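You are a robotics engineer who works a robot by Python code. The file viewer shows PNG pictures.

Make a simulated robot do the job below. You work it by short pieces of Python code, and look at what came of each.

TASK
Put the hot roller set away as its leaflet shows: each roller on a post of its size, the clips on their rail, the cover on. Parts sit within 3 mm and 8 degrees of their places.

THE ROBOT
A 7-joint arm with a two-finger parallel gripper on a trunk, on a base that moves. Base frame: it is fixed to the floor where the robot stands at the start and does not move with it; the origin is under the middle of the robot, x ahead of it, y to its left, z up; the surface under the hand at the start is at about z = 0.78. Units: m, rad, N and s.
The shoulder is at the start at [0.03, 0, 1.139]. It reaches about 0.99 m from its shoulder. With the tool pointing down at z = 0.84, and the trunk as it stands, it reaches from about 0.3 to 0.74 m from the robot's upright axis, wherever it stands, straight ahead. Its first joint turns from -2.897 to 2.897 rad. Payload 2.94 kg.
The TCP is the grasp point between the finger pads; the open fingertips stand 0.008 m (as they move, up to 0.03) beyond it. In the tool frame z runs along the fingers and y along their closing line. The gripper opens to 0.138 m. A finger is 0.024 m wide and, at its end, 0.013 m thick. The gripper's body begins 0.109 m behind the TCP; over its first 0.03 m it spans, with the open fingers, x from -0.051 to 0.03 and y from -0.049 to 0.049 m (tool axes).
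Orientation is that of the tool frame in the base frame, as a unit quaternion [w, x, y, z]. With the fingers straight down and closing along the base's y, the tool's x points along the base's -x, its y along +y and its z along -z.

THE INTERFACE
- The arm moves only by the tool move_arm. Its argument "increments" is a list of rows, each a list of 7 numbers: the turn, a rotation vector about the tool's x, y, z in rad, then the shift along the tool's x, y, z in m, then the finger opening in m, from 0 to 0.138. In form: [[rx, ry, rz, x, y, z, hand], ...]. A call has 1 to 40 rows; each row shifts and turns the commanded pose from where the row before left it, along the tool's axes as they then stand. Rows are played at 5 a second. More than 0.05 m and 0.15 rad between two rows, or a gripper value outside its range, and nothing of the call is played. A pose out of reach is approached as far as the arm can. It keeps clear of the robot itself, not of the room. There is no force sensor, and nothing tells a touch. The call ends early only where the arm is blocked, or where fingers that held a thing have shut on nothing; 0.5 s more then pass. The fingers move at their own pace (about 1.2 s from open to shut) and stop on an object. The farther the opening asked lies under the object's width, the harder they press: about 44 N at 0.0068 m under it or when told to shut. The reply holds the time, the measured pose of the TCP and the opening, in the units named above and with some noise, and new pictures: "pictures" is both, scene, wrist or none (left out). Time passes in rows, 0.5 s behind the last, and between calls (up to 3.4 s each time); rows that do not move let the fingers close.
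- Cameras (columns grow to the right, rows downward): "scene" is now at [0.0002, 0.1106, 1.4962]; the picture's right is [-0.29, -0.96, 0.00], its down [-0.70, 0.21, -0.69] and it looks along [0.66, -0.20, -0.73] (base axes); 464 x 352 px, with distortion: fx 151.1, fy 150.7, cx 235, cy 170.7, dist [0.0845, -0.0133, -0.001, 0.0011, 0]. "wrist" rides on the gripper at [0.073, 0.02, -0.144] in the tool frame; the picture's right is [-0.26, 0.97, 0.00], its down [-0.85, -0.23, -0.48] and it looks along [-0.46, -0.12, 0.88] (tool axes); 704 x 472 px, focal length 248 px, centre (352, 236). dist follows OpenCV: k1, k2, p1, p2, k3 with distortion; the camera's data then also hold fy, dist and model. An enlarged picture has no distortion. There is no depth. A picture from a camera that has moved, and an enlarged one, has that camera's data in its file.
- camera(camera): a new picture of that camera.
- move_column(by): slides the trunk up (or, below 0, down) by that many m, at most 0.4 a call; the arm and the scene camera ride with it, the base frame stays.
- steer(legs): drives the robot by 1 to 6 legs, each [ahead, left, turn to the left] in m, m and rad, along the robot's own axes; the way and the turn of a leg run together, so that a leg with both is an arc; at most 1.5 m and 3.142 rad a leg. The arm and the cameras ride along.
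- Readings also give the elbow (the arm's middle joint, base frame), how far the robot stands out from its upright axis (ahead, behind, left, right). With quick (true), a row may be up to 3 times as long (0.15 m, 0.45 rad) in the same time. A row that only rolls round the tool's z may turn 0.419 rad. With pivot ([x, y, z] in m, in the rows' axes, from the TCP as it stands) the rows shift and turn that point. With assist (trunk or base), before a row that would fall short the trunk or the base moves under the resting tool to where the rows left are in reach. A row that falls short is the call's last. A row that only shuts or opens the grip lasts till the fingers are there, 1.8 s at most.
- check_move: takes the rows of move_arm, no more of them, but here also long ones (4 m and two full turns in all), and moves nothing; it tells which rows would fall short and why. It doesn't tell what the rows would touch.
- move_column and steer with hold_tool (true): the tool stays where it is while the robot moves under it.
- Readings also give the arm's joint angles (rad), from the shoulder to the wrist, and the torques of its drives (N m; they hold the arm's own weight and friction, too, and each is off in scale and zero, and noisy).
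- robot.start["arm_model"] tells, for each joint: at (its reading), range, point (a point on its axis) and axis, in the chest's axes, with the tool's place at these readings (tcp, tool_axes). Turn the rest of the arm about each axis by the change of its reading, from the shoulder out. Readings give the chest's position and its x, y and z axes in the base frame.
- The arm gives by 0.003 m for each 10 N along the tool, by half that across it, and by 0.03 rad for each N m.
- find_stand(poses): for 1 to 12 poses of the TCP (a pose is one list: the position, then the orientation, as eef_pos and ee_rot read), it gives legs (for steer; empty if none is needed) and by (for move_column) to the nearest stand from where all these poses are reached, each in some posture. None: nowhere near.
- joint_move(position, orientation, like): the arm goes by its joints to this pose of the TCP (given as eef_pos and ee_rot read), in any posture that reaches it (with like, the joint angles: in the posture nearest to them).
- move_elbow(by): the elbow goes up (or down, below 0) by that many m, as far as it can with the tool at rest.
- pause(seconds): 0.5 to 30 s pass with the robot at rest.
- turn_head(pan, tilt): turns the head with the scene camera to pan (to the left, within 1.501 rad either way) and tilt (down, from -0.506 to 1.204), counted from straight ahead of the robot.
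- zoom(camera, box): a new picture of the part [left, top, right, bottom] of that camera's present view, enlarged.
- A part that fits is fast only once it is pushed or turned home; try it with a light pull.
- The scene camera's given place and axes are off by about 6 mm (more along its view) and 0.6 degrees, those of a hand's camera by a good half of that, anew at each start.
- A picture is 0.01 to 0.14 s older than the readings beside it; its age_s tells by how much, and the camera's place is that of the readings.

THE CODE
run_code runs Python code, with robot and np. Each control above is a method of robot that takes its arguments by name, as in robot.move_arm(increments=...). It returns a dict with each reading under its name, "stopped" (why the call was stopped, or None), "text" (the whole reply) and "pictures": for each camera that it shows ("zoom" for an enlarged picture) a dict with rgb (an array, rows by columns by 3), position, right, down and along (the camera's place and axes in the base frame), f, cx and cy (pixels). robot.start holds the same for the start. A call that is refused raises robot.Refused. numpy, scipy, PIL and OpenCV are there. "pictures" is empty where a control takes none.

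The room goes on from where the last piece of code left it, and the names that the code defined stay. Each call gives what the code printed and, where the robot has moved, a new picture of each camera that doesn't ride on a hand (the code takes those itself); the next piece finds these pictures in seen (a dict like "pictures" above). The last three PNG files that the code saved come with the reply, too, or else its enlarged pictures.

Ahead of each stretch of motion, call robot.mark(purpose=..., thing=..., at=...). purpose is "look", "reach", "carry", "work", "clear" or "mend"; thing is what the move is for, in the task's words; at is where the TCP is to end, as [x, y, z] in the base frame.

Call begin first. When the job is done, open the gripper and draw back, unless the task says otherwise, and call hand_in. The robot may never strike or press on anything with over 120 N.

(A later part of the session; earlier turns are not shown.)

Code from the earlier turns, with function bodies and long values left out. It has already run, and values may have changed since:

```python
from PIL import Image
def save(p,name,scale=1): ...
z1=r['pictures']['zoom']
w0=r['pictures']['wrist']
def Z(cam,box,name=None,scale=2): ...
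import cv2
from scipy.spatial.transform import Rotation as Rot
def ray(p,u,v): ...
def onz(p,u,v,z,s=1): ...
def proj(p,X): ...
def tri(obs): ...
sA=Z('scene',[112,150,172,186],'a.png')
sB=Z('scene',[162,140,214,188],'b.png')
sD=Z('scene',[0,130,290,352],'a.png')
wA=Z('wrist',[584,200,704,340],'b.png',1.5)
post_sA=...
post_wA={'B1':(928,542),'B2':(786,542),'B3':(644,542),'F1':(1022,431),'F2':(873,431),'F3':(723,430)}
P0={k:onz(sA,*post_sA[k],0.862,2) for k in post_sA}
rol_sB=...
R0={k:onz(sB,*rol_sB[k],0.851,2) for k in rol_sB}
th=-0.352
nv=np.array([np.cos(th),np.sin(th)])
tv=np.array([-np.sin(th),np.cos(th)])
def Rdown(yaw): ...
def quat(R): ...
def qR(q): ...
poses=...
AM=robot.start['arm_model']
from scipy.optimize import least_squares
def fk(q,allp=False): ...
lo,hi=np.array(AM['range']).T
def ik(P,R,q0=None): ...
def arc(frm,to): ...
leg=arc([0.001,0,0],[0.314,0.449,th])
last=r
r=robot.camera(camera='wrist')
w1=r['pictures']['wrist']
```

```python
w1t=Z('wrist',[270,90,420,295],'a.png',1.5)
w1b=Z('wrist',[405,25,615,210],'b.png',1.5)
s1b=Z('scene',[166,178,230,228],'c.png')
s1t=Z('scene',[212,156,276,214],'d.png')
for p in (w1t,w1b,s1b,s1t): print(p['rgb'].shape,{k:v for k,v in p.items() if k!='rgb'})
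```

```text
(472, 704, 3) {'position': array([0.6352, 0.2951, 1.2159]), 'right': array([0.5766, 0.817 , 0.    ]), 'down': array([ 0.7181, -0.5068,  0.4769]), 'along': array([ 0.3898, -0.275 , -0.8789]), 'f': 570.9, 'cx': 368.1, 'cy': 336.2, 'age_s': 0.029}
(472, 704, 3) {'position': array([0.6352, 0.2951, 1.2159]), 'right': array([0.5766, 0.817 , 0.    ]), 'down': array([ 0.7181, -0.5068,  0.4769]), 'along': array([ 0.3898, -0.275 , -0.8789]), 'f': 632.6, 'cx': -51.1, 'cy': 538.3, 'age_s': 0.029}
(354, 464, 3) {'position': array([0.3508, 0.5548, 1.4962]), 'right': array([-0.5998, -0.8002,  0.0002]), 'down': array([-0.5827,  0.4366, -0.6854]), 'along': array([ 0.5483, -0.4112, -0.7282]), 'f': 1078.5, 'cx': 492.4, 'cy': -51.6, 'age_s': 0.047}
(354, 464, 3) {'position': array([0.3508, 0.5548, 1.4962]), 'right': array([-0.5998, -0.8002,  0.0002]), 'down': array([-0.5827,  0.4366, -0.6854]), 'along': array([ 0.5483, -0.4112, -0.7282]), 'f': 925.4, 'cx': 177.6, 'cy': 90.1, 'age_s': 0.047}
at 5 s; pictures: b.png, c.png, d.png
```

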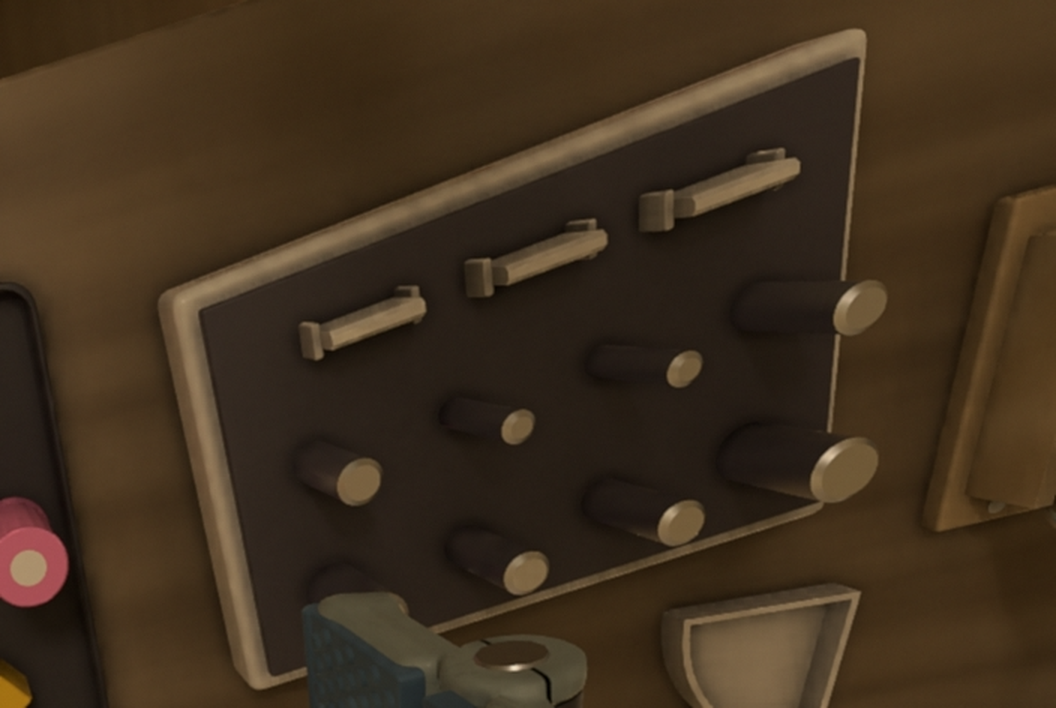

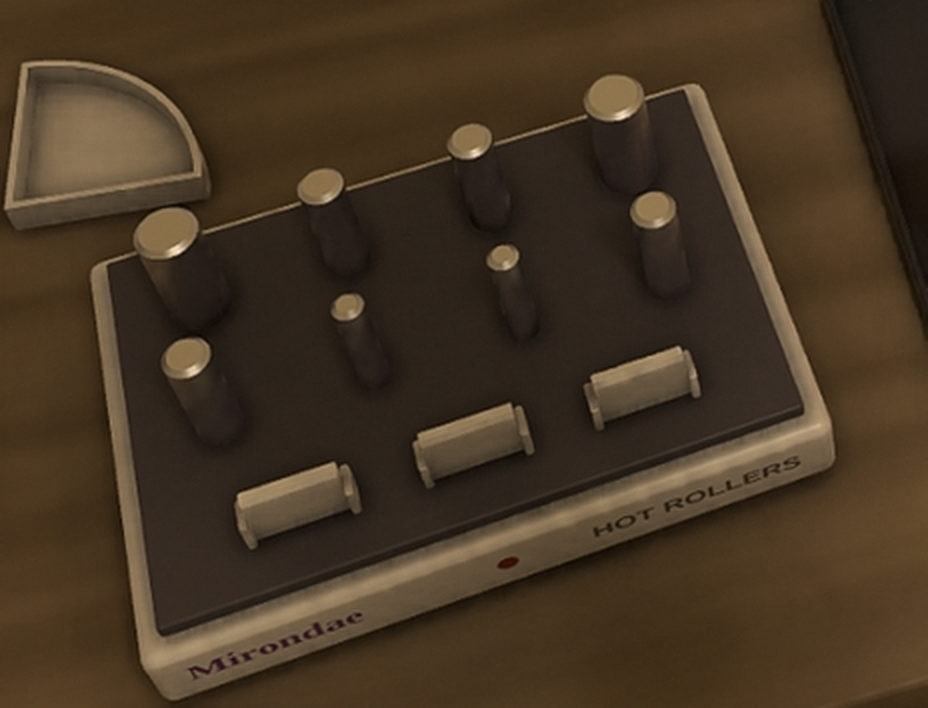

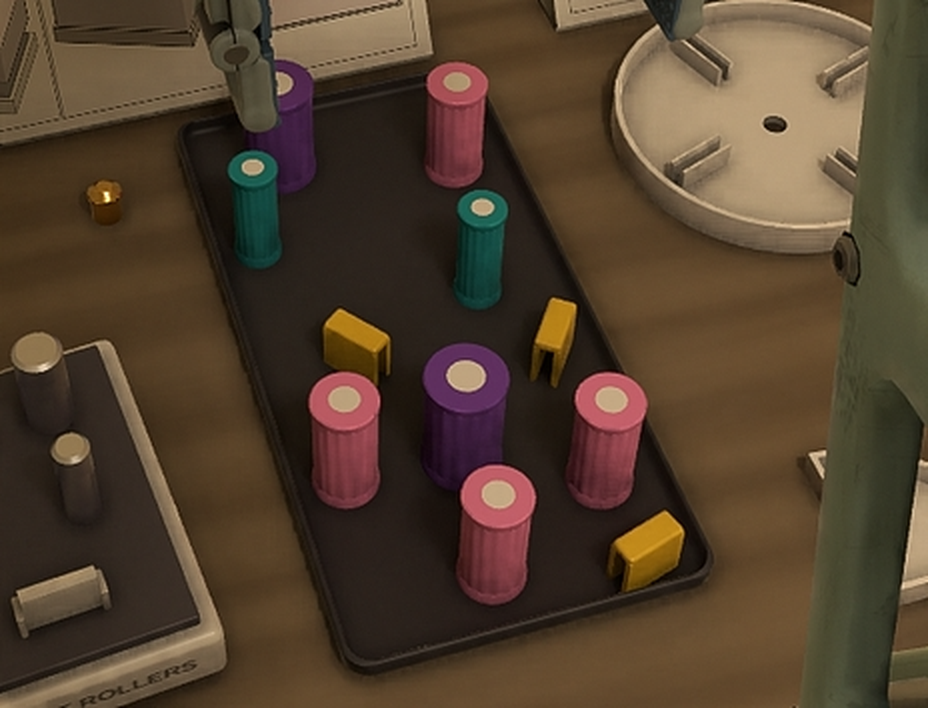

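View /workdir/runs/start0/a.png

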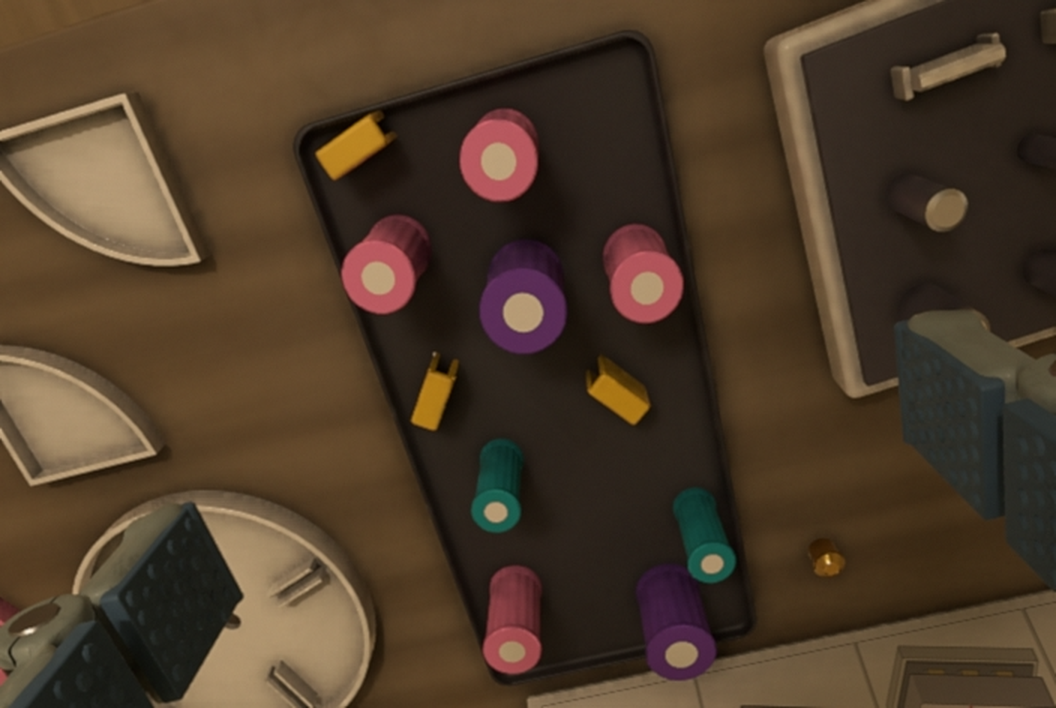

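```python
from scipy.ndimage import map_coordinates,gaussian_filter1d
def onz(p,u,v,z,s=1):
    o,d=ray(p,(u+.5)/s,(v+.5)/s); return o+d*(z-o[2])/d[2]
def samp(p,X):
    uv=proj(p,X)-.5
    return np.stack([map_coordinates(p['rgb'][...,c].astype(float),[uv[...,1],uv[...,0]],order=1,mode='nearest') for c in range(3)],-1)
def circ(p,X,r0,w,sign=-1,it=3,ang=None,wt=(1,1,1),ax=None):
    X=np.array(X,float);r=r0
    e1,e2=(np.array([1.,0,0]),np.array([0,1.,0])) if ax is None else ax
    a=np.linspace(0,2*np.pi,120,endpoint=False) if ang is None else ang
    for i in range(it):
        rr=np.linspace(max(r-w,1e-4),r+w,81)
        D=np.cos(a)[:,None]*e1+np.sin(a)[:,None]*e2
        S=samp(p,X+rr[None,:,None]*D[:,None,:])
        px=np.linalg.norm(X-p['position'])/p['f'];sg=max(1,0.8*px/(rr[1]-rr[0]))
        G=gaussian_filter1d(S,sg,axis=1,order=1,mode='nearest')
        g=np.linalg.norm(G,axis=2) if sign==0 else sign*(G@np.array(wt,float))
        j=g.argmax(1);e=rr[j];x=e*np.cos(a);y=e*np.sin(a)
        s=least_squares(lambda c:np.hypot(x-c[0],y-c[1])-c[2],[0,0,np.median(e)],loss='cauchy',f_scale=max(px*.7,1e-4),x_scale=1e-3)
        X=X+s.x[0]*e1+s.x[1]*e2;r=s.x[2];w=max(w*.55,3*px)
    return X,r,np.median(np.abs(s.fun))
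def rect(p,X,half,n=200,yaw=0):
    g=np.linspace(-half,half,n);a,b=np.meshgrid(g,g)
    ex=np.array([np.cos(yaw),np.sin(yaw),0]);ey=np.array([-np.sin(yaw),np.cos(yaw),0])
    return samp(p,np.array(X)-a[...,None]*ey-b[...,None]*ex).clip(0,255).astype(np.uint8)
def tile(ims,cols,name):
    h,w=ims[0].shape[:2];rows=-(-len(ims)//cols);T=np.zeros((h*rows,w*cols,3),np.uint8)
    for i,m in enumerate(ims):T[i//cols*h:(i//cols+1)*h,i%cols*w:(i%cols+1)*w]=m
    Image.fromarray(T).save(name)
def chip(p,X,r,half=0.022,txt=''):
    m=np.ascontiguousarray(rect(p,X,half,160))
    for a in np.linspace(0,6.283,24,endpoint=False): m[int(round(79.5+r/half*79.5*np.sin(a)))%160,int(round(79.5+r/half*79.5*np.cos(a)))%160]=(0,255,0)
    cv2.putText(m,txt,(2,12),0,.45,(255,255,255));return m
def look(cam,X,half,full):
    X=np.array(X,float);d=X-full['position'];w=d@full['along'];x=d@full['right']/w;y=d@full['down']/w
    if cam=='scene':
        r2=x*x+y*y;k=1+.0845*r2-.0133*r2*r2;u=235+151.1*x*k;v=170.7+150.7*y*k;W,H=464,352;f=151
    else: u=352+248*x;v=236+248*y;W,H=704,472;f=248
    h=max(H/12,half*f/w*np.sqrt(1+x*x+y*y));h=min(h,H/2);hw=h*W/H
    u=np.clip(u,hw,W-hw);v=np.clip(v,h,H-h)
    return Z(cam,[round(u-hw),round(v-h),round(u+hw),round(v+h)])
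OBS=[] # (name, cam, viewid, picture pose, pixel, r/dist)
def addobs(name,cam,vid,p,X,r=0):
    OBS.append(dict(n=name,cam=cam,vid=vid,p={k:v for k,v in p.items() if k!='rgb'},uv=proj(p,X),r=r,z=X[2]))
post_w1={'B0':(845,470),'B1':(681,523),'B2':(526,573),'F0':(861,308),'F1':(685,369),'F2':(518,427),'F3':(359,481)}
post_s1={'B0':(167,232),'B1':(321,186),'B2':(470,141),'B3':(614,96),'F0':(186,357),'F1':(347,306),'F2':(502,257),'F3':(653,209)}
rol_w1={'V1':(681,654),'T1':(712,564),'K1':(512,652),'T2':(496,512),'K2':(646,288),'V2':(523,312),'K3':(378,278),'K4':(498,161)}
rol_s1={'T1':(252,167),'K1':(457,81),'T2':(483,207),'K2':(344,399),'V2':(465,375),'K3':(611,400),'K4':(498,494)}
rdot={'V':.0085,'K':.007,'T':.0055}
rpost={'B0':.0115,'B3':.0115,'F1':.006,'F2':.006,'B1':.0085,'B2':.0085,'F0':.0085,'F3':.0085}
s1=robot.camera(camera='scene')['pictures']['scene']
ims=[]
for cam,vid,p,D,s,full in [('scene',0,sA,post_sA,2,None),('wrist',0,wA,post_wA,1.5,None),('scene',1,s1b,post_s1,2,None),('wrist',1,w1b,post_w1,1.5,w1),('scene',0,sB,rol_sB,2,None),('scene',1,s1t,rol_s1,2,None),('wrist',1,w1t,rol_w1,1.5,w1)]:
    for k,uv in D.items():
        isp=k in rpost
        X=onz(p,*uv,0.870 if isp else 0.851,s)
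        pp=p if full is None else look(cam,X,0.02,full)
        X,r,e=circ(pp,X,rpost[k] if isp else rdot[k[0]],0.003)
        print(cam,vid,k,X,round(r,4),round(e,5));addobs(k,cam,vid,pp,X,r);ims.append(chip(pp,X,r,txt=f'{cam[0]}{vid} {k}'))
tile(ims,8,'a.png')
```

```text
scene 0 B0 [0.8612 0.52   0.87  ] 0.0111 0.0004
scene 0 B1 [0.8458 0.4686 0.87  ] 0.0066 0.00026
scene 0 B2 [0.8337 0.4179 0.87  ] 0.0079 0.00013
scene 0 B3 [0.8201 0.3667 0.87  ] 0.0109 0.00013
scene 0 F0 [0.8096 0.5341 0.87  ] 0.0079 0.0002
scene 0 F1 [0.7959 0.483  0.87  ] 0.0054 0.00013
scene 0 F2 [0.7822 0.4317 0.87  ] 0.0054 0.00013
scene 0 F3 [0.7686 0.3807 0.87  ] 0.0079 0.00013
wrist 0 B1 [0.8456 0.4673 0.87  ] 0.0081 0.00028
wrist 0 B2 [0.8316 0.4166 0.87  ] 0.008 0.00026
wrist 0 B3 [0.8179 0.3657 0.87  ] 0.011 0.00025
wrist 0 F1 [0.7945 0.4814 0.87  ] 0.0056 0.00027
wrist 0 F2 [0.7805 0.4306 0.87  ] 0.0056 0.00025
wrist 0 F3 [0.7667 0.3798 0.87  ] 0.0081 0.00024
scene 1 B0 [0.8646 0.5253 0.87  ] 0.0108 6e-05
scene 1 B1 [0.8506 0.4738 0.87  ] 0.0078 0.00011
scene 1 B2 [0.8367 0.4222 0.87  ] 0.0078 0.00011
scene 1 B3 [0.8228 0.3707 0.87  ] 0.0107 0.00017
scene 1 F0 [0.813  0.5393 0.87  ] 0.0078 0.00011
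scene 1 F1 [0.799  0.4878 0.87  ] 0.0053 0.00011
scene 1 F2 [0.7852 0.4364 0.87  ] 0.0053 0.00011
scene 1 F3 [0.7713 0.3847 0.87  ] 0.0078 0.00011
wrist 1 B0 [0.8643 0.5254 0.87  ] 0.0108 6e-05
wrist 1 B1 [0.8503 0.4744 0.87  ] 0.0079 4e-05
wrist 1 B2 [0.8361 0.4233 0.87  ] 0.0079 5e-05
wrist 1 F0 [0.8131 0.5395 0.87  ] 0.0078 5e-05
wrist 1 F1 [0.799  0.4885 0.87  ] 0.0054 8e-05
wrist 1 F2 [0.785  0.4375 0.87  ] 0.0054 3e-05
wrist 1 F3 [0.7704 0.386  0.87  ] 0.0075 0.00017
scene 0 V1 [0.9111 0.1789 0.851 ] 0.0085 8e-05
scene 0 T1 [0.8703 0.2211 0.851 ] 0.0054 7e-05
scene 0 K1 [0.8576 0.1056 0.851 ] 0.0069 7e-05
scene 0 T2 [0.784  0.1498 0.851 ] 0.0054 7e-05
scene 0 K2 [0.7327 0.2682 0.851 ] 0.0069 7e-05
scene 0 V2 [0.7112 0.2186 0.851 ] 0.0085 6e-05
scene 0 K3 [0.664 0.177 0.851] 0.0069 6e-05
scene 0 K4 [0.6559 0.2465 0.851 ] 0.0069 6e-05
scene 1 T1 [0.8732 0.2248 0.851 ] 0.0054 7e-05
scene 1 K1 [0.8603 0.1085 0.851 ] 0.007 8e-05
scene 1 T2 [0.7866 0.1528 0.851 ] 0.0054 7e-05
scene 1 K2 [0.7358 0.2719 0.851 ] 0.007 6e-05
scene 1 V2 [0.714  0.2219 0.851 ] 0.0085 6e-05
scene 1 K3 [0.6666 0.18   0.851 ] 0.007 7e-05
scene 1 K4 [0.6587 0.25   0.851 ] 0.0069 6e-05
wrist 1 V1 [0.912  0.1847 0.851 ] 0.0085 2e-05
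wrist 1 T1 [0.8716 0.227  0.851 ] 0.0054 2e-05
wrist 1 K1 [0.858  0.1117 0.851 ] 0.0069 2e-05
wrist 1 T2 [0.7848 0.1559 0.851 ] 0.0054 2e-05
wrist 1 K2 [0.7347 0.2744 0.851 ] 0.0069 0.0
wrist 1 V2 [0.7128 0.225  0.851 ] 0.0085 0.0
wrist 1 K3 [0.6654 0.1835 0.851 ] 0.0069 2e-05
wrist 1 K4 [0.6578 0.253  0.851 ] 0.0069 2e-05
at 5 s; pictures: a.png
```

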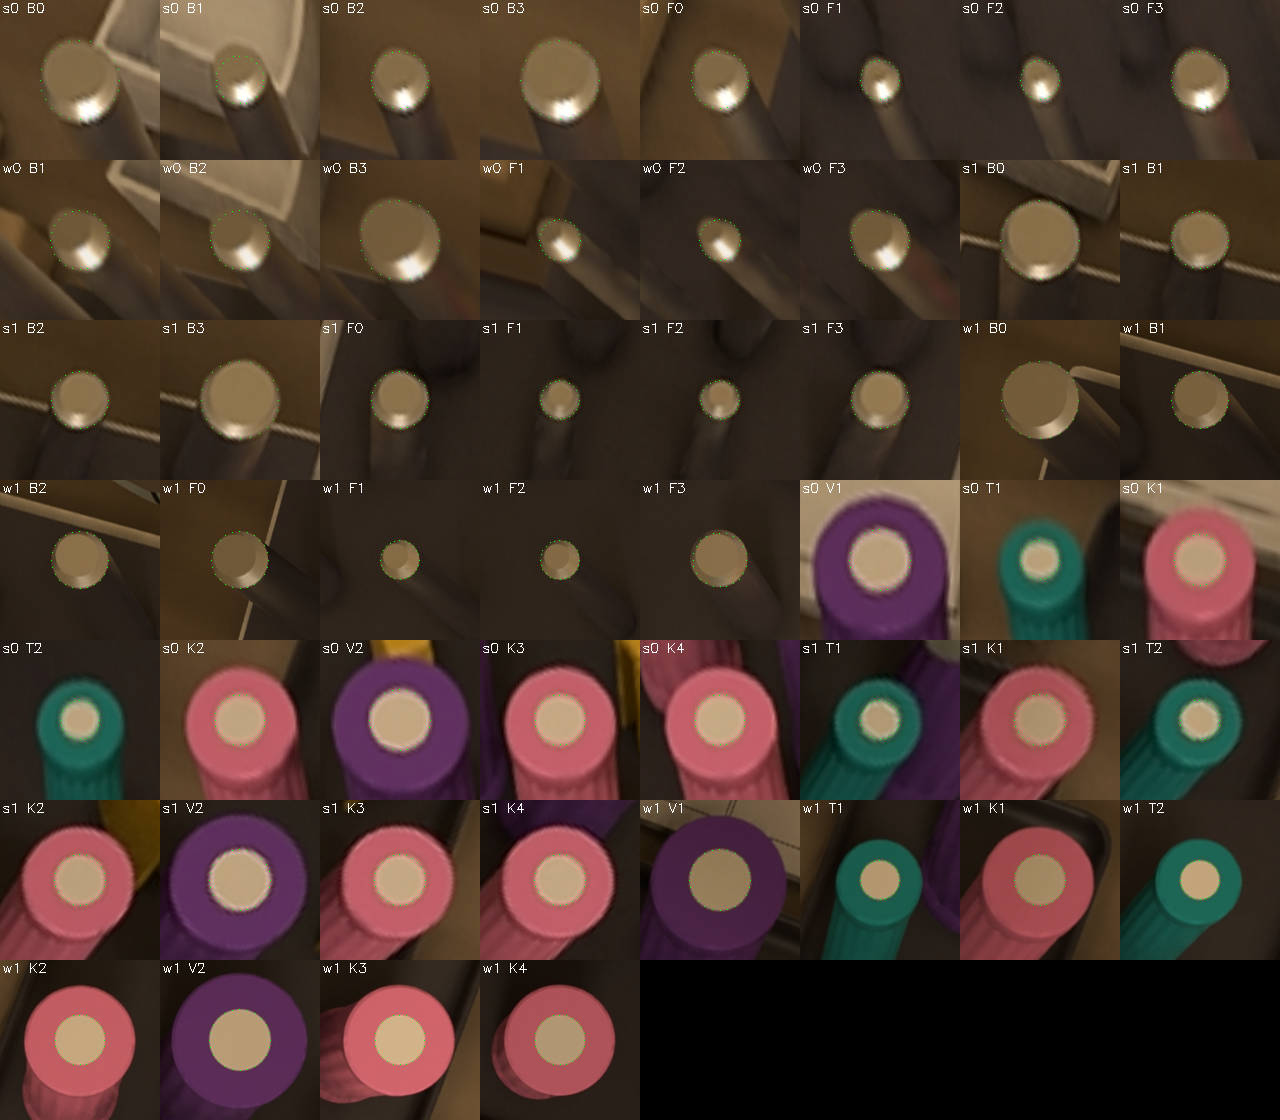

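```python
fR=Z('wrist',[430,165,620,345],'a.png',1.5)
fL=Z('wrist',[120,225,280,405],'b.png',1.5)
sL=Z('scene',[155,95,285,190],'c.png')
```

```text
at 5 s; pictures: a.png, b.png, c.png
```

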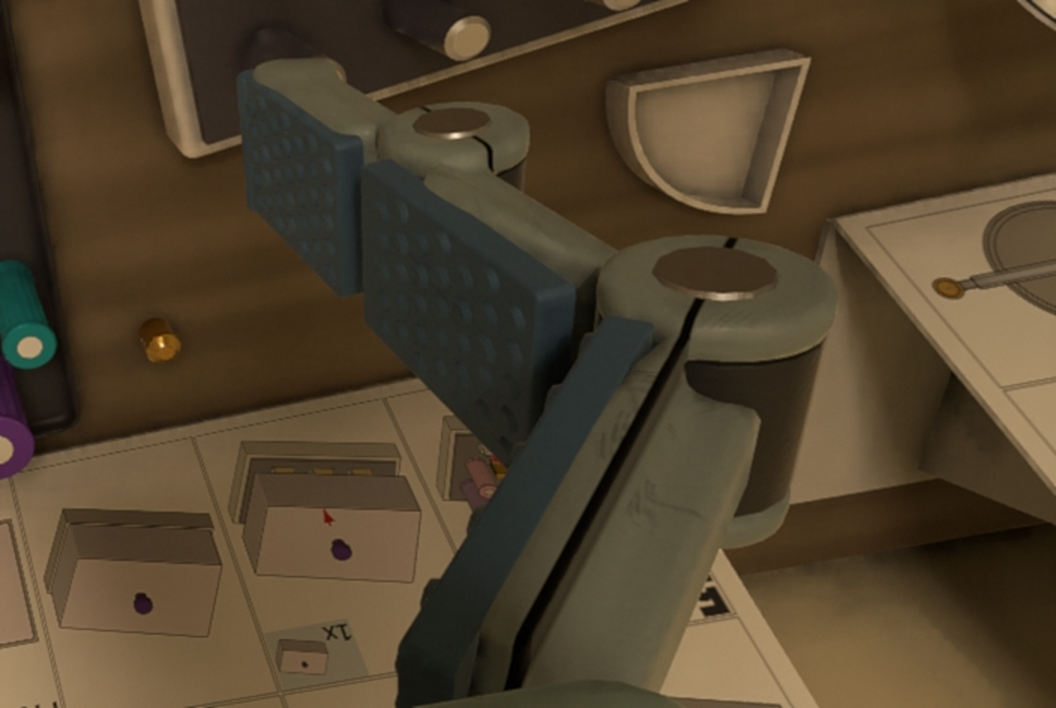

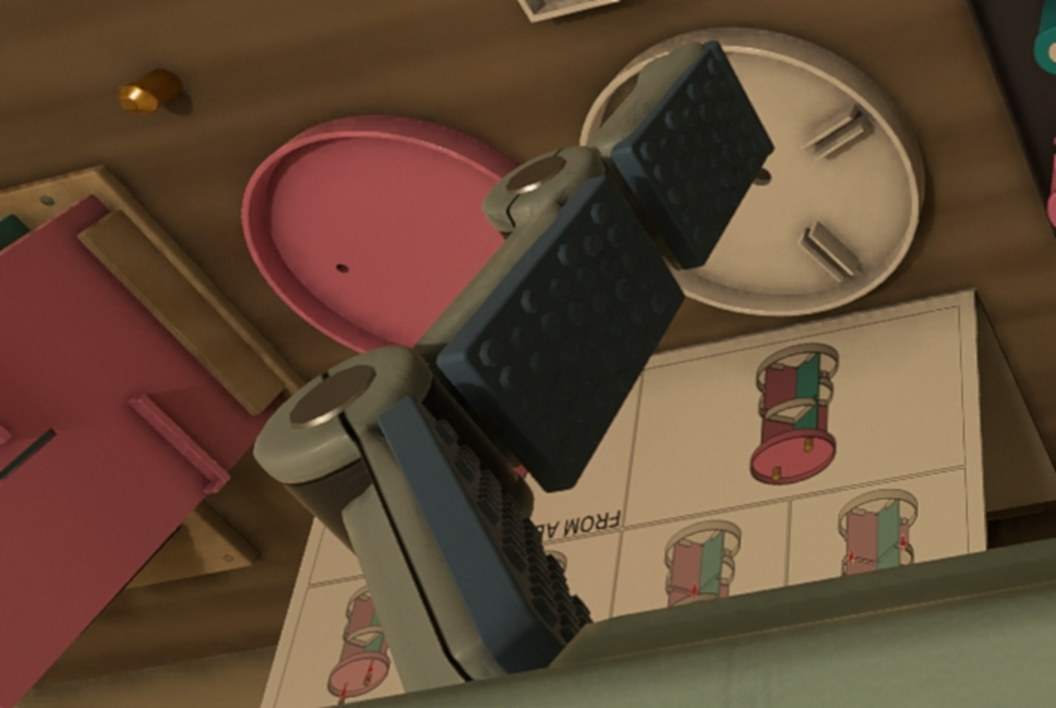

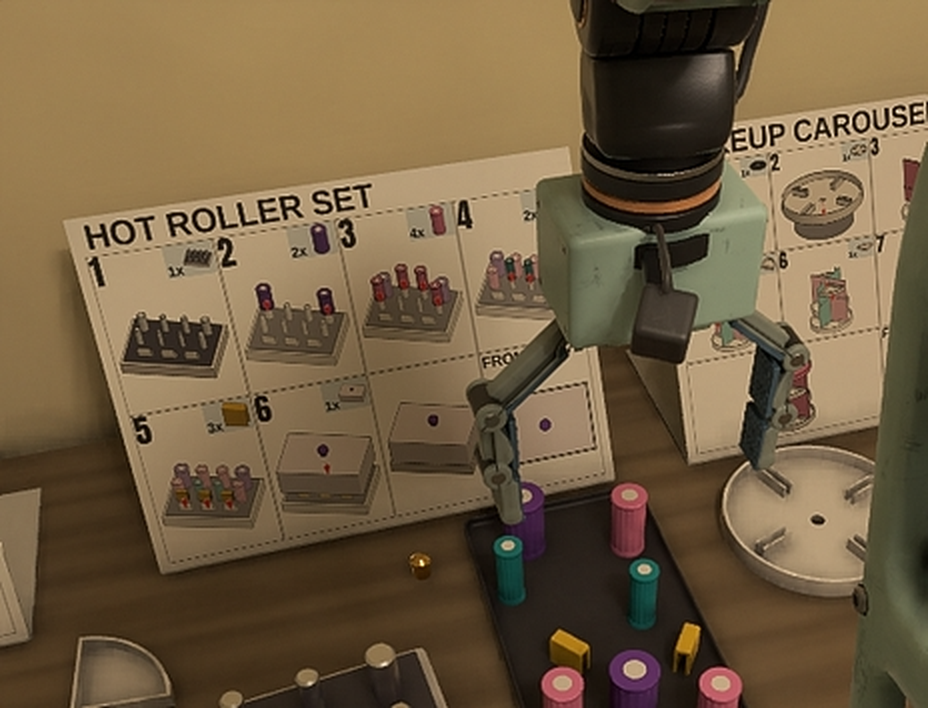

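```python
Pt=np.array(last['eef_pos']);Rt=qR(last['ee_rot']);print(last['eef_pos'],last['ee_rot'],last['joint angles'])
def camR(p): 
    M=np.array([p['right'],p['down'],p['along']]).T;U,S,Vt=np.linalg.svd(M);return U@Vt
for pp,rr in((w0,robot.start),(w1,last)):
    R_=qR(rr['ee_rot']);print(R_.T@(pp['position']-np.array(rr['eef_pos'])));print((R_.T@camR(pp)).T)
RCT=Rt.T@camR(w1);PCT=Rt.T@(w1['position']-Pt)
def intool(p):
    return dict(p,position=PCT,right=RCT[:,0],down=RCT[:,1],along=RCT[:,2])
def onplane(p,u,v,ax,val,s=1):
    o,d=ray(p,(u+.5)/s,(v+.5)/s); return o+d*(val-o[ax])/d[ax]
print('R',[onplane(intool(fR),u,v,1,.069,1.5) for u,v in [(238,76),(247,205),(336,148),(338,293),(364,168),(366,322),(535,297)]])
print('L',[onplane(intool(fL),u,v,1,-.069,1.5) for u,v in [(718,43),(774,148),(632,150),(702,266),(605,178),(685,295),(465,355),(570,488)]])
print('knuckle',[onplane(intool(fR),u,v,0,.012,1.5) for u,v in [(380,140),(450,130),(528,135),(340,65),(600,290),(835,295)]])
for a,b in [((75,85),(64,220)),((810,100),(568,148)),((146,618),(162,572)),((828,638),(616,481))]:
    X,e=tri([(z1,*a,2),(sL,*b,2)]);print(X,e,X[:2]@nv,X[:2]@tv)
print('deck',[tri([(w1b,*a,1.5),(s1b,*b,2)]) for a,b in [((202,311),(803,405)),((859,57),(159,630))]])
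print('rim',[tri([(w1b,*a,1.5),(s1b,*b,2)]) for a,b in [((175,293),(828,425)),((862,33),(143,662))]])
print('rail',[tri([(w1b,*a,1.5),(s1b,*b,2)]) for a,b in [((334,341),(681,349)),((425,306),(591,378)),((508,274),(510,406)),((607,239),(415,435)),((694,206),(335,465)),((800,166),(236,497))]])
for zt in (0.78,0.785):
  for k,uv in {'K4':(492,572),'K2':(346,478),'T2':(478,286)}.items():
    X=onz(s1t,*uv,zt,2);d=s1t['position']-X;a0=np.arctan2(d[1],d[0])
    print(k,circ(s1t,X,.0153 if k[0]=='K' else .012,.003,ang=a0+np.linspace(-1.4,1.4,60)))
```

```text
[0.6974, 0.253, 1.072] [0.0, 0.173, 0.985, 0.0] [0.124, 0.138, -0.016, 1.962, 0.003, 1.044, -0.141]
[ 0.0721  0.0213 -0.1444]
[[-0.2632  0.9648  0.0027]
 [-0.8488 -0.2302 -0.476 ]
 [-0.4586 -0.1276  0.8794]]
[ 0.0728  0.0184 -0.1439]
[[-0.2637  0.9646 -0.    ]
 [-0.8478 -0.2318 -0.477 ]
 [-0.4601 -0.1257  0.8789]]
R [array([0.009 , 0.069 , 0.0163]), array([-0.016 ,  0.069 ,  0.0173]), array([ 0.0105,  0.069 , -0.0212]), array([-0.0131,  0.069 , -0.0201]), array([ 0.0109,  0.069 , -0.0292]), array([-0.0128,  0.069 , -0.0288]), array([ 0.0119,  0.069 , -0.0639])]
L [array([ 0.0149, -0.069 ,  0.0013]), array([-0.0073, -0.069 ,  0.0012]), array([ 0.0154, -0.069 , -0.0309]), array([-0.0061, -0.069 , -0.0313]), array([ 0.016 , -0.069 , -0.0383]), array([-0.006 , -0.069 , -0.0376]), array([ 0.0162, -0.069 , -0.0695]), array([-0.0052, -0.069 , -0.0699])]
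knuckle [array([ 0.012 ,  0.073 , -0.0248]), array([ 0.012 ,  0.0807, -0.0267]), array([ 0.012 ,  0.0866, -0.0327]), array([0.012 , 0.08  , 0.0029]), array([ 0.012,  0.074, -0.065]), array([ 0.012 ,  0.0879, -0.0724])]
[1.2235 0.4019 1.0434] [0.0004, 0.0004] 1.0099511411736954 0.7990610651308333
[1.0797 0.0097 1.0444] [0.0003, 0.0003] 1.01011050869062 0.3813775220406977
[1.0822 0.452  0.7857] [0.0003, 0.0003] 0.8600370600698325 0.7974609138491919
[0.9363 0.0603 0.7877] [0.0021, 0.0021] 0.8581563243851407 0.3794055678290334
deck [(array([0.698, 0.374, 0.828]), [0.0002, 0.0002]), (array([0.7567, 0.5854, 0.8242]), [0.0002, 0.0002])]
rim [(array([0.6882, 0.3699, 0.8233]), [0.0002, 0.0002]), (array([0.7535, 0.5939, 0.8162]), [0.0005, 0.0005])]
rail [(array([0.7285, 0.402 , 0.8521]), [0.0002, 0.0002]), (array([0.7369, 0.432 , 0.8516]), [0.0003, 0.0003]), (array([0.7443, 0.4589, 0.8505]), [0.0005, 0.0005]), (array([0.7535, 0.4893, 0.8502]), [0.0007, 0.0007]), (array([0.7604, 0.5155, 0.8493]), [0.0003, 0.0003]), (array([0.7689, 0.5463, 0.8493]), [0.0005, 0.0005])]
K4 (array([0.6623, 0.2456, 0.78  ]), np.float64(0.015170472068862025), np.float64(7.099695769182974e-05))
K2 (array([0.7404, 0.2678, 0.78  ]), np.float64(0.015105097130653925), np.float64(6.605303901766578e-05))
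T2 (array([0.7911, 0.147 , 0.78  ]), np.float64(0.010864416996679447), np.float64(0.00023006022590333838))
K4 (array([0.6601, 0.2477, 0.785 ]), np.float64(0.015072610135364012), np.float64(7.475835907168587e-05))
K2 (array([0.7377, 0.2698, 0.785 ]), np.float64(0.01499926146704403), np.float64(6.549216243100647e-05))
T2 (array([0.788 , 0.1499, 0.785 ]), np.float64(0.010794340689090059), np.float64(0.0002233295480097543))
at 5 s; pictures: none, as the robot has not moved
```

```python
PCT=np.array([0.0727,0.0201,-0.1441])
_r=np.array([-0.263,0.9648,0]);_r/=np.linalg.norm(_r);_h=np.array([-_r[1],_r[0],0]);_s=0.4766;_c=np.sqrt(1-_s*_s)
RCT=np.array([_r,_h*_c+[0,0,-_s],_h*_s+[0,0,_c]]).T
print(RCT.T)
def toolof(p):
    R=camR(p)@RCT.T;return p['position']-R@PCT,R
def yawof(R): return np.arctan2(-R[1,0],-R[0,0])
LOG=[];S={'w':w1,'gap':0.138,'vid':1}
def snap():
    S['w']=robot.camera(camera='wrist')['pictures']['wrist'];return toolof(S['w'])
def plan(wps,v=0.04,acc=0.014,blend=0.03,vend=None,start=None,wmax=0.12):
    # wps: (pos, yaw or None, gap or None, [speed limit m/row])
    P,R=toolof(S['w']) if start is None else start
    y=yawof(R);g=S['gap'];K=[np.r_[P,y,g,v]]
    for w in wps:
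        y=y if w[1] is None else w[1];g=g if w[2] is None else w[2];K.append(np.r_[w[0],y,g,w[3] if len(w)>3 else v])
    K=np.array(K);L=np.linalg.norm(np.diff(K[:,:3],axis=0),axis=1);pts=[];vl=[]
    a=K[0]
    for i in range(1,len(K)):
        if i<len(K)-1:
            bl=blend[i-1] if hasattr(blend,'__len__') else blend
            b=K[i]+(K[i-1]-K[i])*min(bl/L[i-1],.5);c=K[i]+(K[i+1]-K[i])*min(bl/L[i],.5)
        else: b=K[i]
        for t in np.linspace(0,1,120,endpoint=False): pts.append(a+(b-a)*t);vl.append(K[i,5])
        if i<len(K)-1:
            for t in np.linspace(0,1,60,endpoint=False): pts.append((1-t)**2*b+2*t*(1-t)*K[i]+t*t*c);vl.append(min(max(K[i,5],K[i+1,5]),0.024))
            a=c
    pts.append(K[-1]);vl.append(K[-1,5]);pts=np.array(pts);vl=np.array(vl)
    ds=np.maximum(np.linalg.norm(np.diff(pts[:,:3],axis=0),axis=1),1e-7);dy=np.abs(np.diff(pts[:,3]))
    vl[:-1]=np.minimum(vl[:-1],wmax*ds/np.maximum(dy,1e-12));vl[0]=vl[-1]=0
    for i in range(1,len(vl)): vl[i]=min(vl[i],np.sqrt(vl[i-1]**2+2*acc*ds[i-1]))
    for i in range(len(vl)-2,-1,-1): vl[i]=min(vl[i],np.sqrt(vl[i+1]**2+2*acc*ds[i]))
    T=np.r_[0,np.cumsum(2*ds/(vl[1:]+vl[:-1]))];n=max(1,int(np.ceil(T[-1])))
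    Q=np.array([np.interp(np.linspace(0,T[-1],n+1),T,pts[:,j]) for j in range(5)]).T
    E=Rot.from_matrix(Rdown(Q[0,3]).T@R).as_rotvec()
    if np.linalg.norm(E)<S.get('tilt_tol',0.003): f=lambda i:1
    else: f=lambda i:1-i/n
    rows=[];Rp=R
    for i in range(1,n+1):
        Rn=Rdown(Q[i,3])@Rot.from_rotvec(E*f(i)).as_matrix()
        rows.append([*map(float,Rot.from_matrix(Rp.T@Rn).as_rotvec()),*map(float,Rp.T@(Q[i,:3]-Q[i-1,:3])),float(np.clip(Q[i,4],0,.138))]);Rp=Rn
    return rows
def play(rows,quiet=False):
    r=robot.move_arm(increments=rows,pictures='none');S['gap']=rows[-1][6];S['r']=r;S['vid']+=1
    P,R=snap();LOG.append((r,{k:v for k,v in S['w'].items() if k!='rgb'}))
    if not quiet: print(len(rows),'rows; t',r['time_s'],'stopped',r['stopped'],'tcp',P,'eef',r['eef_pos'],'yaw %.2f'%np.degrees(yawof(R)),'z-axis',R[:2,2],'gap',r['finger_gap'],'\n  tq',r['joint torques'],'chest',r['chest position'])
    return r
def go(wps,**k): return play(plan(wps,**k))
D2R=np.pi/180
V2=np.array([0.7128,0.2245,0.851])
rows=plan([(V2+[0,0,0.06],20*D2R,0.056)]);print(np.array(rows));print(robot.check_move(increments=rows)['text'])
robot.mark(purpose='reach',thing='large purple roller',at=V2.tolist())
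r=play(rows);print(r['text']);save(S['w'],'a.png',1.5)
print(toolof(robot.camera(camera='wrist')['pictures']['wrist']))
```

```text
[[-0.263   0.9648  0.    ]
 [-0.8482 -0.2312 -0.4766]
 [-0.4598 -0.1253  0.8791]]
[[-0.     -0.     -0.0285 -0.001  -0.0008  0.0066  0.1346]
 [-0.     -0.     -0.0855 -0.0029 -0.0025  0.0197  0.1246]
 [-0.     -0.     -0.1173 -0.0037 -0.0038  0.027   0.1108]
 [-0.     -0.     -0.1174 -0.0032 -0.0042  0.0271  0.097 ]
 [-0.     -0.     -0.1174 -0.0027 -0.0045  0.0271  0.0832]
 [-0.     -0.     -0.1173 -0.0021 -0.0048  0.027   0.0694]
 [-0.     -0.     -0.0855 -0.0011 -0.0037  0.0197  0.0594]
 [-0.     -0.     -0.0285 -0.0003 -0.0012  0.0066  0.056 ]]
every row is in reach
8 rows; t 7.1 stopped None tcp [0.7132 0.2253 0.9114] eef [0.7135, 0.2245, 0.9112] yaw 20.07 z-axis [-0.0021 -0.0025] gap 0.0561 
  tq [1.92, -14.49, 0.69, -7.27, -0.12, -0.1, 0.1] chest [0.3122, 0.4514, 1.1382]
time_s: 7.1
eef_pos: [0.7135, 0.2245, 0.9112]
ee_rot: [-0.001, -0.174, 0.985, -0.001]
finger_gap: 0.0561
joint angles: [0.239, 0.473, 0.075, 2.033, -0.063, 0.637, -0.819]
joint torques: [1.92, -14.49, 0.69, -7.27, -0.12, -0.1, 0.1]
elbow: [0.5033, 0.3344, 1.4449]
joints allow a turn about the tool's z of: [4.712, -2.967]
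trunk travel left (down, up): [-0.359, 0.095]
robot x, y, heading: [0.3135, 0.4513, -0.35]
stands out: [0.507, 0.283, 0.283, 0.283]
chest position: [0.3122, 0.4514, 1.1382]
chest axes: [[0.9399, -0.3415, -0.0001], [0.3415, 0.9399, 0.0001], [0.0001, -0.0001, 1.0]]
head pan, tilt: [-0.295, 0.815]
(array([0.7132, 0.2253, 0.9114]), array([[-0.9393, -0.3431, -0.0021],
       [-0.3431,  0.9393, -0.0025],
       [ 0.0028, -0.0016, -1.    ]]))
at 7 s; pictures: scene, a.png
```

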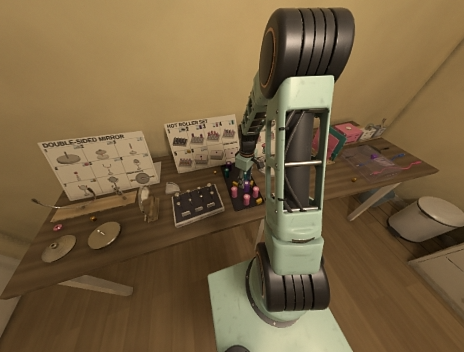

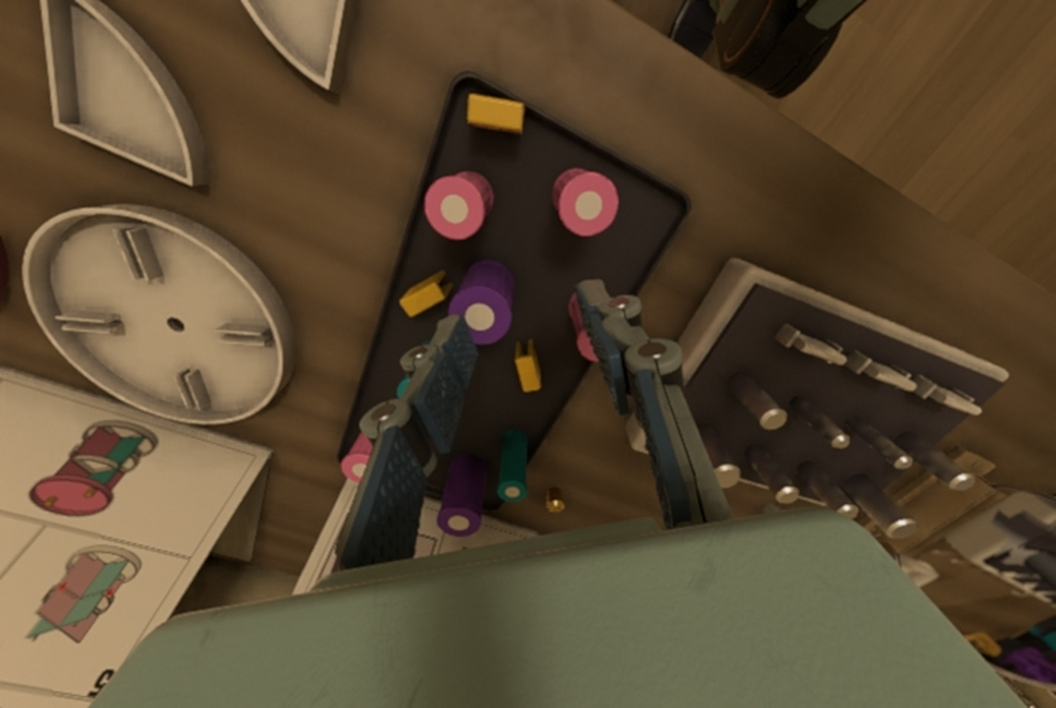

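```python
w2=S['w'];print({k:v for k,v in w2.items() if k!='rgb'})
print(proj(w2,V2)*1.5)
for k,uv in {'V2':(479,317),'K3':(454,208),'K4':(588,205),'T1':(512,492),'V1':(458,523)}.items(): print(k,onz(w2,*uv,.851,1.5),onz(w1t,*rol_w1[k],.851,1.5),tri([(w2,*uv,1.5),(w1t,*rol_w1[k],1.5)]))
for k,uv in {'F3':(773,419),'F2':(840,440),'F1':(903,461),'F0':(962,481)}.items(): print(k,onz(w2,*uv,.87,1.5),onz(w1b,*post_w1[k],.87,1.5))
snap();save(S['w'],'a.png',1.5)
s2t=Z('scene',[212,146,276,214],'b.png')
print({k:v for k,v in s2t.items() if k!='rgb'})
```

```text
{'position': array([0.6383, 0.2196, 1.0557]), 'right': array([-0.084 ,  0.9964, -0.0023]), 'down': array([0.877 , 0.075 , 0.4746]), 'along': array([ 0.4731,  0.0379, -0.8802]), 'f': 248.0, 'cx': 352.0, 'cy': 236.0, 'age_s': 0.032}
[526.4389 299.7436]
V2 [0.7262 0.1976 0.851 ] [0.7128 0.2252 0.851 ] (array([0.7176, 0.2115, 0.8544]), [0.015, 0.015])
K3 [0.6665 0.1834 0.851 ] [0.6655 0.1836 0.851 ] (array([0.6656, 0.1833, 0.8509]), [0.0006, 0.0006])
K4 [0.6592 0.2521 0.851 ] [0.6578 0.253  0.851 ] (array([0.6585, 0.2524, 0.8472]), [0.0008, 0.0008])
T1 [0.872  0.2267 0.851 ] [0.8718 0.2271 0.851 ] (array([0.8722, 0.2264, 0.8498]), [0.0004, 0.0004])
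V1 [0.9124 0.1844 0.851 ] [0.9118 0.1848 0.851 ] (array([0.9116, 0.1841, 0.8506]), [0.0004, 0.0004])
F3 [0.7714 0.3845 0.87  ] [0.7706 0.3862 0.87  ]
F2 [0.7842 0.4343 0.87  ] [0.7852 0.4375 0.87  ]
F1 [0.7982 0.485  0.87  ] [0.7993 0.4887 0.87  ]
F0 [0.8125 0.5361 0.87  ] [0.8135 0.5398 0.87  ]
{'position': array([0.3508, 0.5546, 1.4962]), 'right': array([-0.5998, -0.8001,  0.    ]), 'down': array([-0.5827,  0.4368, -0.6853]), 'along': array([ 0.5484, -0.4111, -0.7282]), 'f': 789.3, 'cx': 185.6, 'cy': 129.0, 'age_s': 0.017}
at 7 s; pictures: a.png, b.png
```

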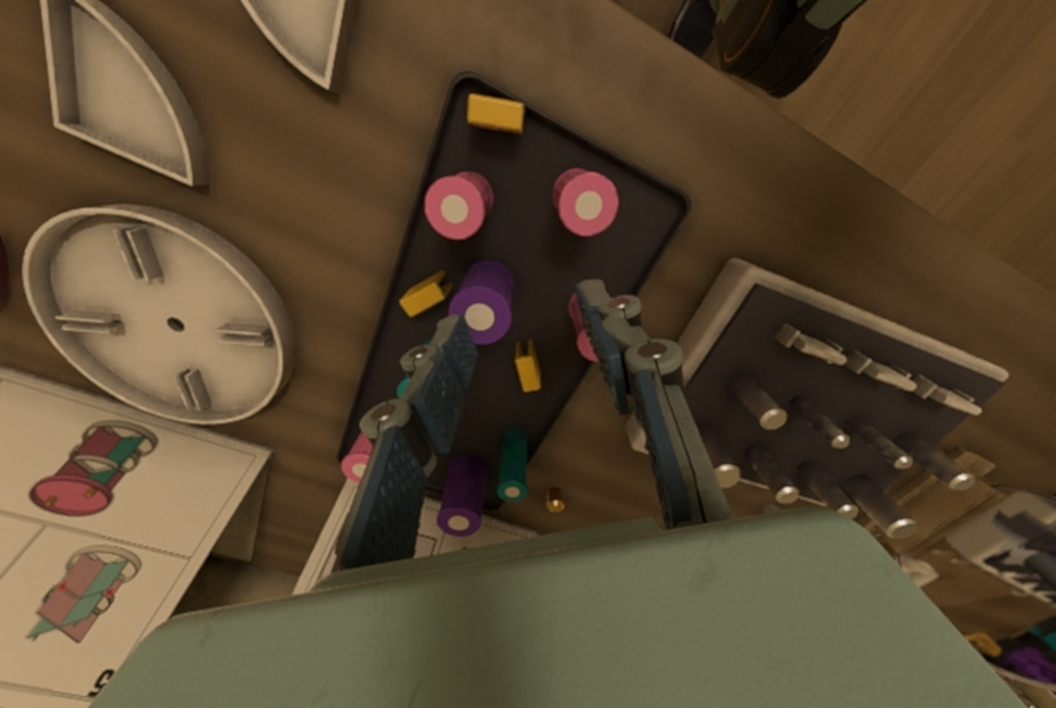

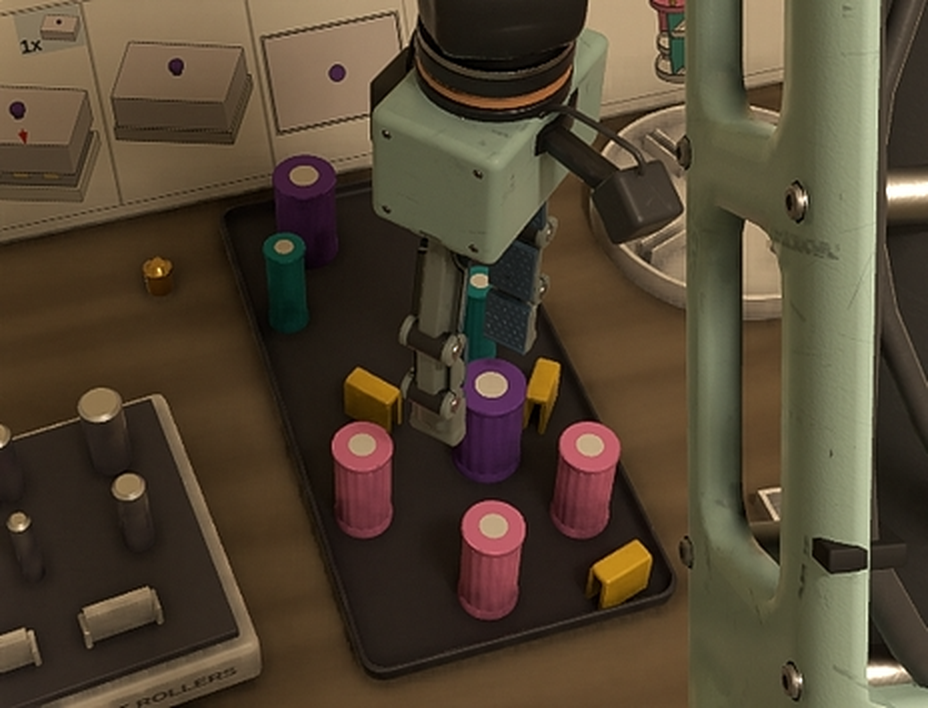

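```python
for o in OBS:
    if o['n']=='V2':o['n']='V2old'
OBS[:]=[o for o in OBS if not(o['cam']=='scene' and o['vid']==0 and o['n'] in('B0','B1'))]
ims=[]
for k,uv in {'V2':(479,317),'K3':(454,208),'K4':(588,205),'T1':(512,492),'V1':(458,523)}.items():
    X=onz(w2,*uv,.851,1.5);pp=look('wrist',X,.02,w2);X,r,e=circ(pp,X,rdot[k[0]],.003);addobs(k,'wrist',2,pp,X,r);ims.append(chip(pp,X,r,txt=k));print(k,X,r,e)
for k,uv in {'V2':(489,385),'V1':(304,175),'K3':(590,445),'K4':(493,526),'K2':(361,445),'T1':(284,246)}.items():
    X=onz(s2t,*uv,.851,2);pp=s2t;X,r,e=circ(pp,X,rdot[k[0]],.003);addobs(k,'scene',2,pp,X,r);ims.append(chip(pp,X,r,txt=k));print(k,X,r,e)
tile(ims,6,'a.png')
GRID={'B0':(1,1.5),'B1':(1,.5),'B2':(1,-.5),'B3':(1,-1.5),'F0':(0,1.5),'F1':(0,.5),'F2':(0,-.5),'F3':(0,-1.5)}
CAL={'wrist':np.zeros(6),'scene':np.zeros(6)}
def corr(p,cam='wrist',e=None):
    e=CAL[cam] if e is None else e
    R=camR(p);R2=R@Rot.from_rotvec(e[3:6]).as_matrix()
    return dict(p,position=p['position']+R@e[:3],right=R2[:,0],down=R2[:,1],along=R2[:,2])
def BA(verbose=True):
    global PTS
    names=sorted({o['n'] for o in OBS});ix={n:i for i,n in enumerate(names)}
    views=sorted({(o['cam'],o['vid']) for o in OBS});iv={n:i for i,n in enumerate(views)}
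    X0=np.zeros((len(names),3))
    for o in OBS:
        a,d=ray(o['p'],*o['uv']);X0[ix[o['n']]]=a+d*(o['z']-a[2])/d[2]
    n=len(names);Rs=np.array([camR(o['p']) for o in OBS]);Ps=np.array([o['p']['position'] for o in OBS])
    dc=np.array([Rs[i].T@ray(o['p'],*o['uv'])[1] for i,o in enumerate(OBS)])
    isw=np.array([o['cam']=='wrist' for o in OBS]);I=np.array([ix[o['n']] for o in OBS]);V=np.array([iv[(o['cam'],o['vid'])] for o in OBS]);st0=np.array([o['vid']==0 for o in OBS])
    sg=np.array([o.get('sg',(0.0012 if o['vid']==0 else 0.0003) if o['n'] in GRID else 0.00012) for o in OBS])
    groups=[[ix[k] for k in names if k in GRID],[ix[k] for k in names if k[0] in 'VKT' and '@' not in k],[ix[k] for k in names if k[0]=='t']]
    def f(x,ret=False):
        ew,es,s0=x[:6],x[6:12],x[12:15];X=X0+x[15:15+3*n].reshape(-1,3);ev=x[15+3*n:].reshape(-1,6)
        Y=X[I].copy();Y[st0]=Rot.from_euler('z',s0[2]).apply(Y[st0])+[s0[0],s0[1],0]
        e=np.where(isw[:,None],ew,es)+ev[V]
        c=np.einsum('nji,nj->ni',Rs,Y-Ps)-e[:,:3];c=Rot.from_rotvec(e[:,3:]).inv().apply(c)
        res=np.cross(c,dc)
        if ret:return res
        out=[(res/sg[:,None]).ravel(),ew[:3]/.003,ew[3:]/.005,es[:3]/.006,es[3:]/.01,s0/.01,(ev[:,:3]/.0002).ravel(),(ev[:,3:]/.0006).ravel()]
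        for g in groups:
            if g:out.append((X[g,2]-X[g,2].mean())/.0001)
        out.append(x[15:15+3*n]/.02)
        return np.concatenate(out)
    s=least_squares(f,np.zeros(15+3*n+6*len(views)),x_scale=1e-3,loss='soft_l1',f_scale=2)
    C=np.sqrt(np.diag(np.linalg.inv(s.jac.T@s.jac)))
    CAL['wrist']=s.x[:6];CAL['scene']=s.x[6:12];PTS=dict(zip(names,X0+s.x[15:15+3*n].reshape(-1,3)))
    res=np.linalg.norm(f(s.x,True),axis=1)
    print('wrist',s.x[:6],'+-',C[:6],'tool-frame shift',RCT@s.x[:3]);print('scene',s.x[6:12],'+-',C[6:12],'stand0',s.x[12:15],'cost',s.cost,len(OBS))
    if verbose:
        for k in names:print(k,PTS[k],C[15+3*ix[k]:18+3*ix[k]])
        for v in views:print(v,round(float(np.sqrt((res[V==iv[v]]**2).mean())),5),s.x[15+3*n+6*iv[v]:][:6])
BA()
f2=Z('wrist',[230,175,480,345],'b.png',1.5)
```

```text
V2 [0.726  0.1978 0.851 ] 0.008407855740197756 2.2823072777953743e-06
K3 [0.6668 0.1834 0.851 ] 0.006839597732570773 2.7298985133044837e-06
K4 [0.6593 0.2522 0.851 ] 0.006819460605167143 2.725664120786439e-06
T1 [0.8717 0.2266 0.851 ] 0.005365008122260748 2.0344825042867623e-05
V1 [0.912  0.1845 0.851 ] 0.008437956692184848 2.082778861673025e-05
V2 [0.7263 0.1947 0.851 ] 0.008568531629613038 7.822293075759705e-05
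V1 [0.9139 0.1821 0.851 ] 0.008552088141472375 8.808596128827544e-05
K3 [0.6665 0.1798 0.851 ] 0.006960699384550167 7.623780970835879e-05
K4 [0.6586 0.2498 0.851 ] 0.006947835132515713 6.774712724410452e-05
K2 [0.7357 0.2717 0.851 ] 0.006946620476603405 7.443956346777367e-05
T1 [0.8732 0.2246 0.851 ] 0.005435434941850619 8.34172042038844e-05
wrist [ 0.0016  0.0006 -0.0007  0.0017  0.0027 -0.    ] +- [0.0009 0.0013 0.0021 0.0014 0.0023 0.0037] tool-frame shift [-0.0006  0.0015 -0.0009]
scene [-0.0015  0.0023 -0.0026 -0.0009 -0.0033  0.0049] +- [0.0022 0.0019 0.0024 0.0011 0.003  0.0031] stand0 [-0.0015 -0.0023  0.0003] cost 3.6706966554484532 61
B0 [0.8678 0.5308 0.8675] [0.0014 0.0011 0.0025]
B1 [0.8535 0.479  0.8675] [0.0012 0.001  0.0025]
B2 [0.8392 0.4272 0.8675] [0.0011 0.0009 0.0025]
B3 [0.8249 0.3755 0.8675] [0.001  0.0008 0.0025]
F0 [0.8159 0.545  0.8675] [0.0014 0.001  0.0025]
F1 [0.8016 0.4932 0.8675] [0.0012 0.0009 0.0025]
F2 [0.7874 0.4415 0.8675] [0.001  0.0008 0.0025]
F3 [0.773  0.3896 0.8675] [0.0009 0.0007 0.0025]
K1 [0.8612 0.1129 0.8484] [0.001  0.001  0.0025]
K2 [0.7369 0.2767 0.8484] [0.0007 0.0006 0.0025]
K3 [0.667  0.1849 0.8484] [0.0007 0.0007 0.0025]
K4 [0.6593 0.255  0.8484] [0.0006 0.0007 0.0025]
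T1 [0.875  0.2291 0.8483] [0.0008 0.0009 0.0025]
T2 [0.7874 0.1574 0.8484] [0.0008 0.0008 0.0025]
V1 [0.9157 0.1865 0.8484] [0.0009 0.001  0.0025]
V2 [0.7271 0.1997 0.8484] [0.0007 0.0007 0.0025]
V2old [0.7148 0.2268 0.8484] [0.0007 0.0007 0.0025]
('scene', 0) 0.0003 [-0.      0.     -0.     -0.0002 -0.     -0.0002]
('scene', 1) 6e-05 [ 0.     -0.      0.      0.0002  0.0001  0.0002]
('scene', 2) 1e-05 [-0.      0.      0.      0.     -0.0001  0.    ]
('wrist', 0) 0.0002 [-0.      0.      0.     -0.0001 -0.      0.0001]
('wrist', 1) 6e-05 [ 0.     -0.      0.      0.0001  0.0001 -0.0002]
('wrist', 2) 2e-05 [ 0.     -0.     -0.     -0.     -0.      0.0001]
at 7 s; pictures: a.png, b.png
```

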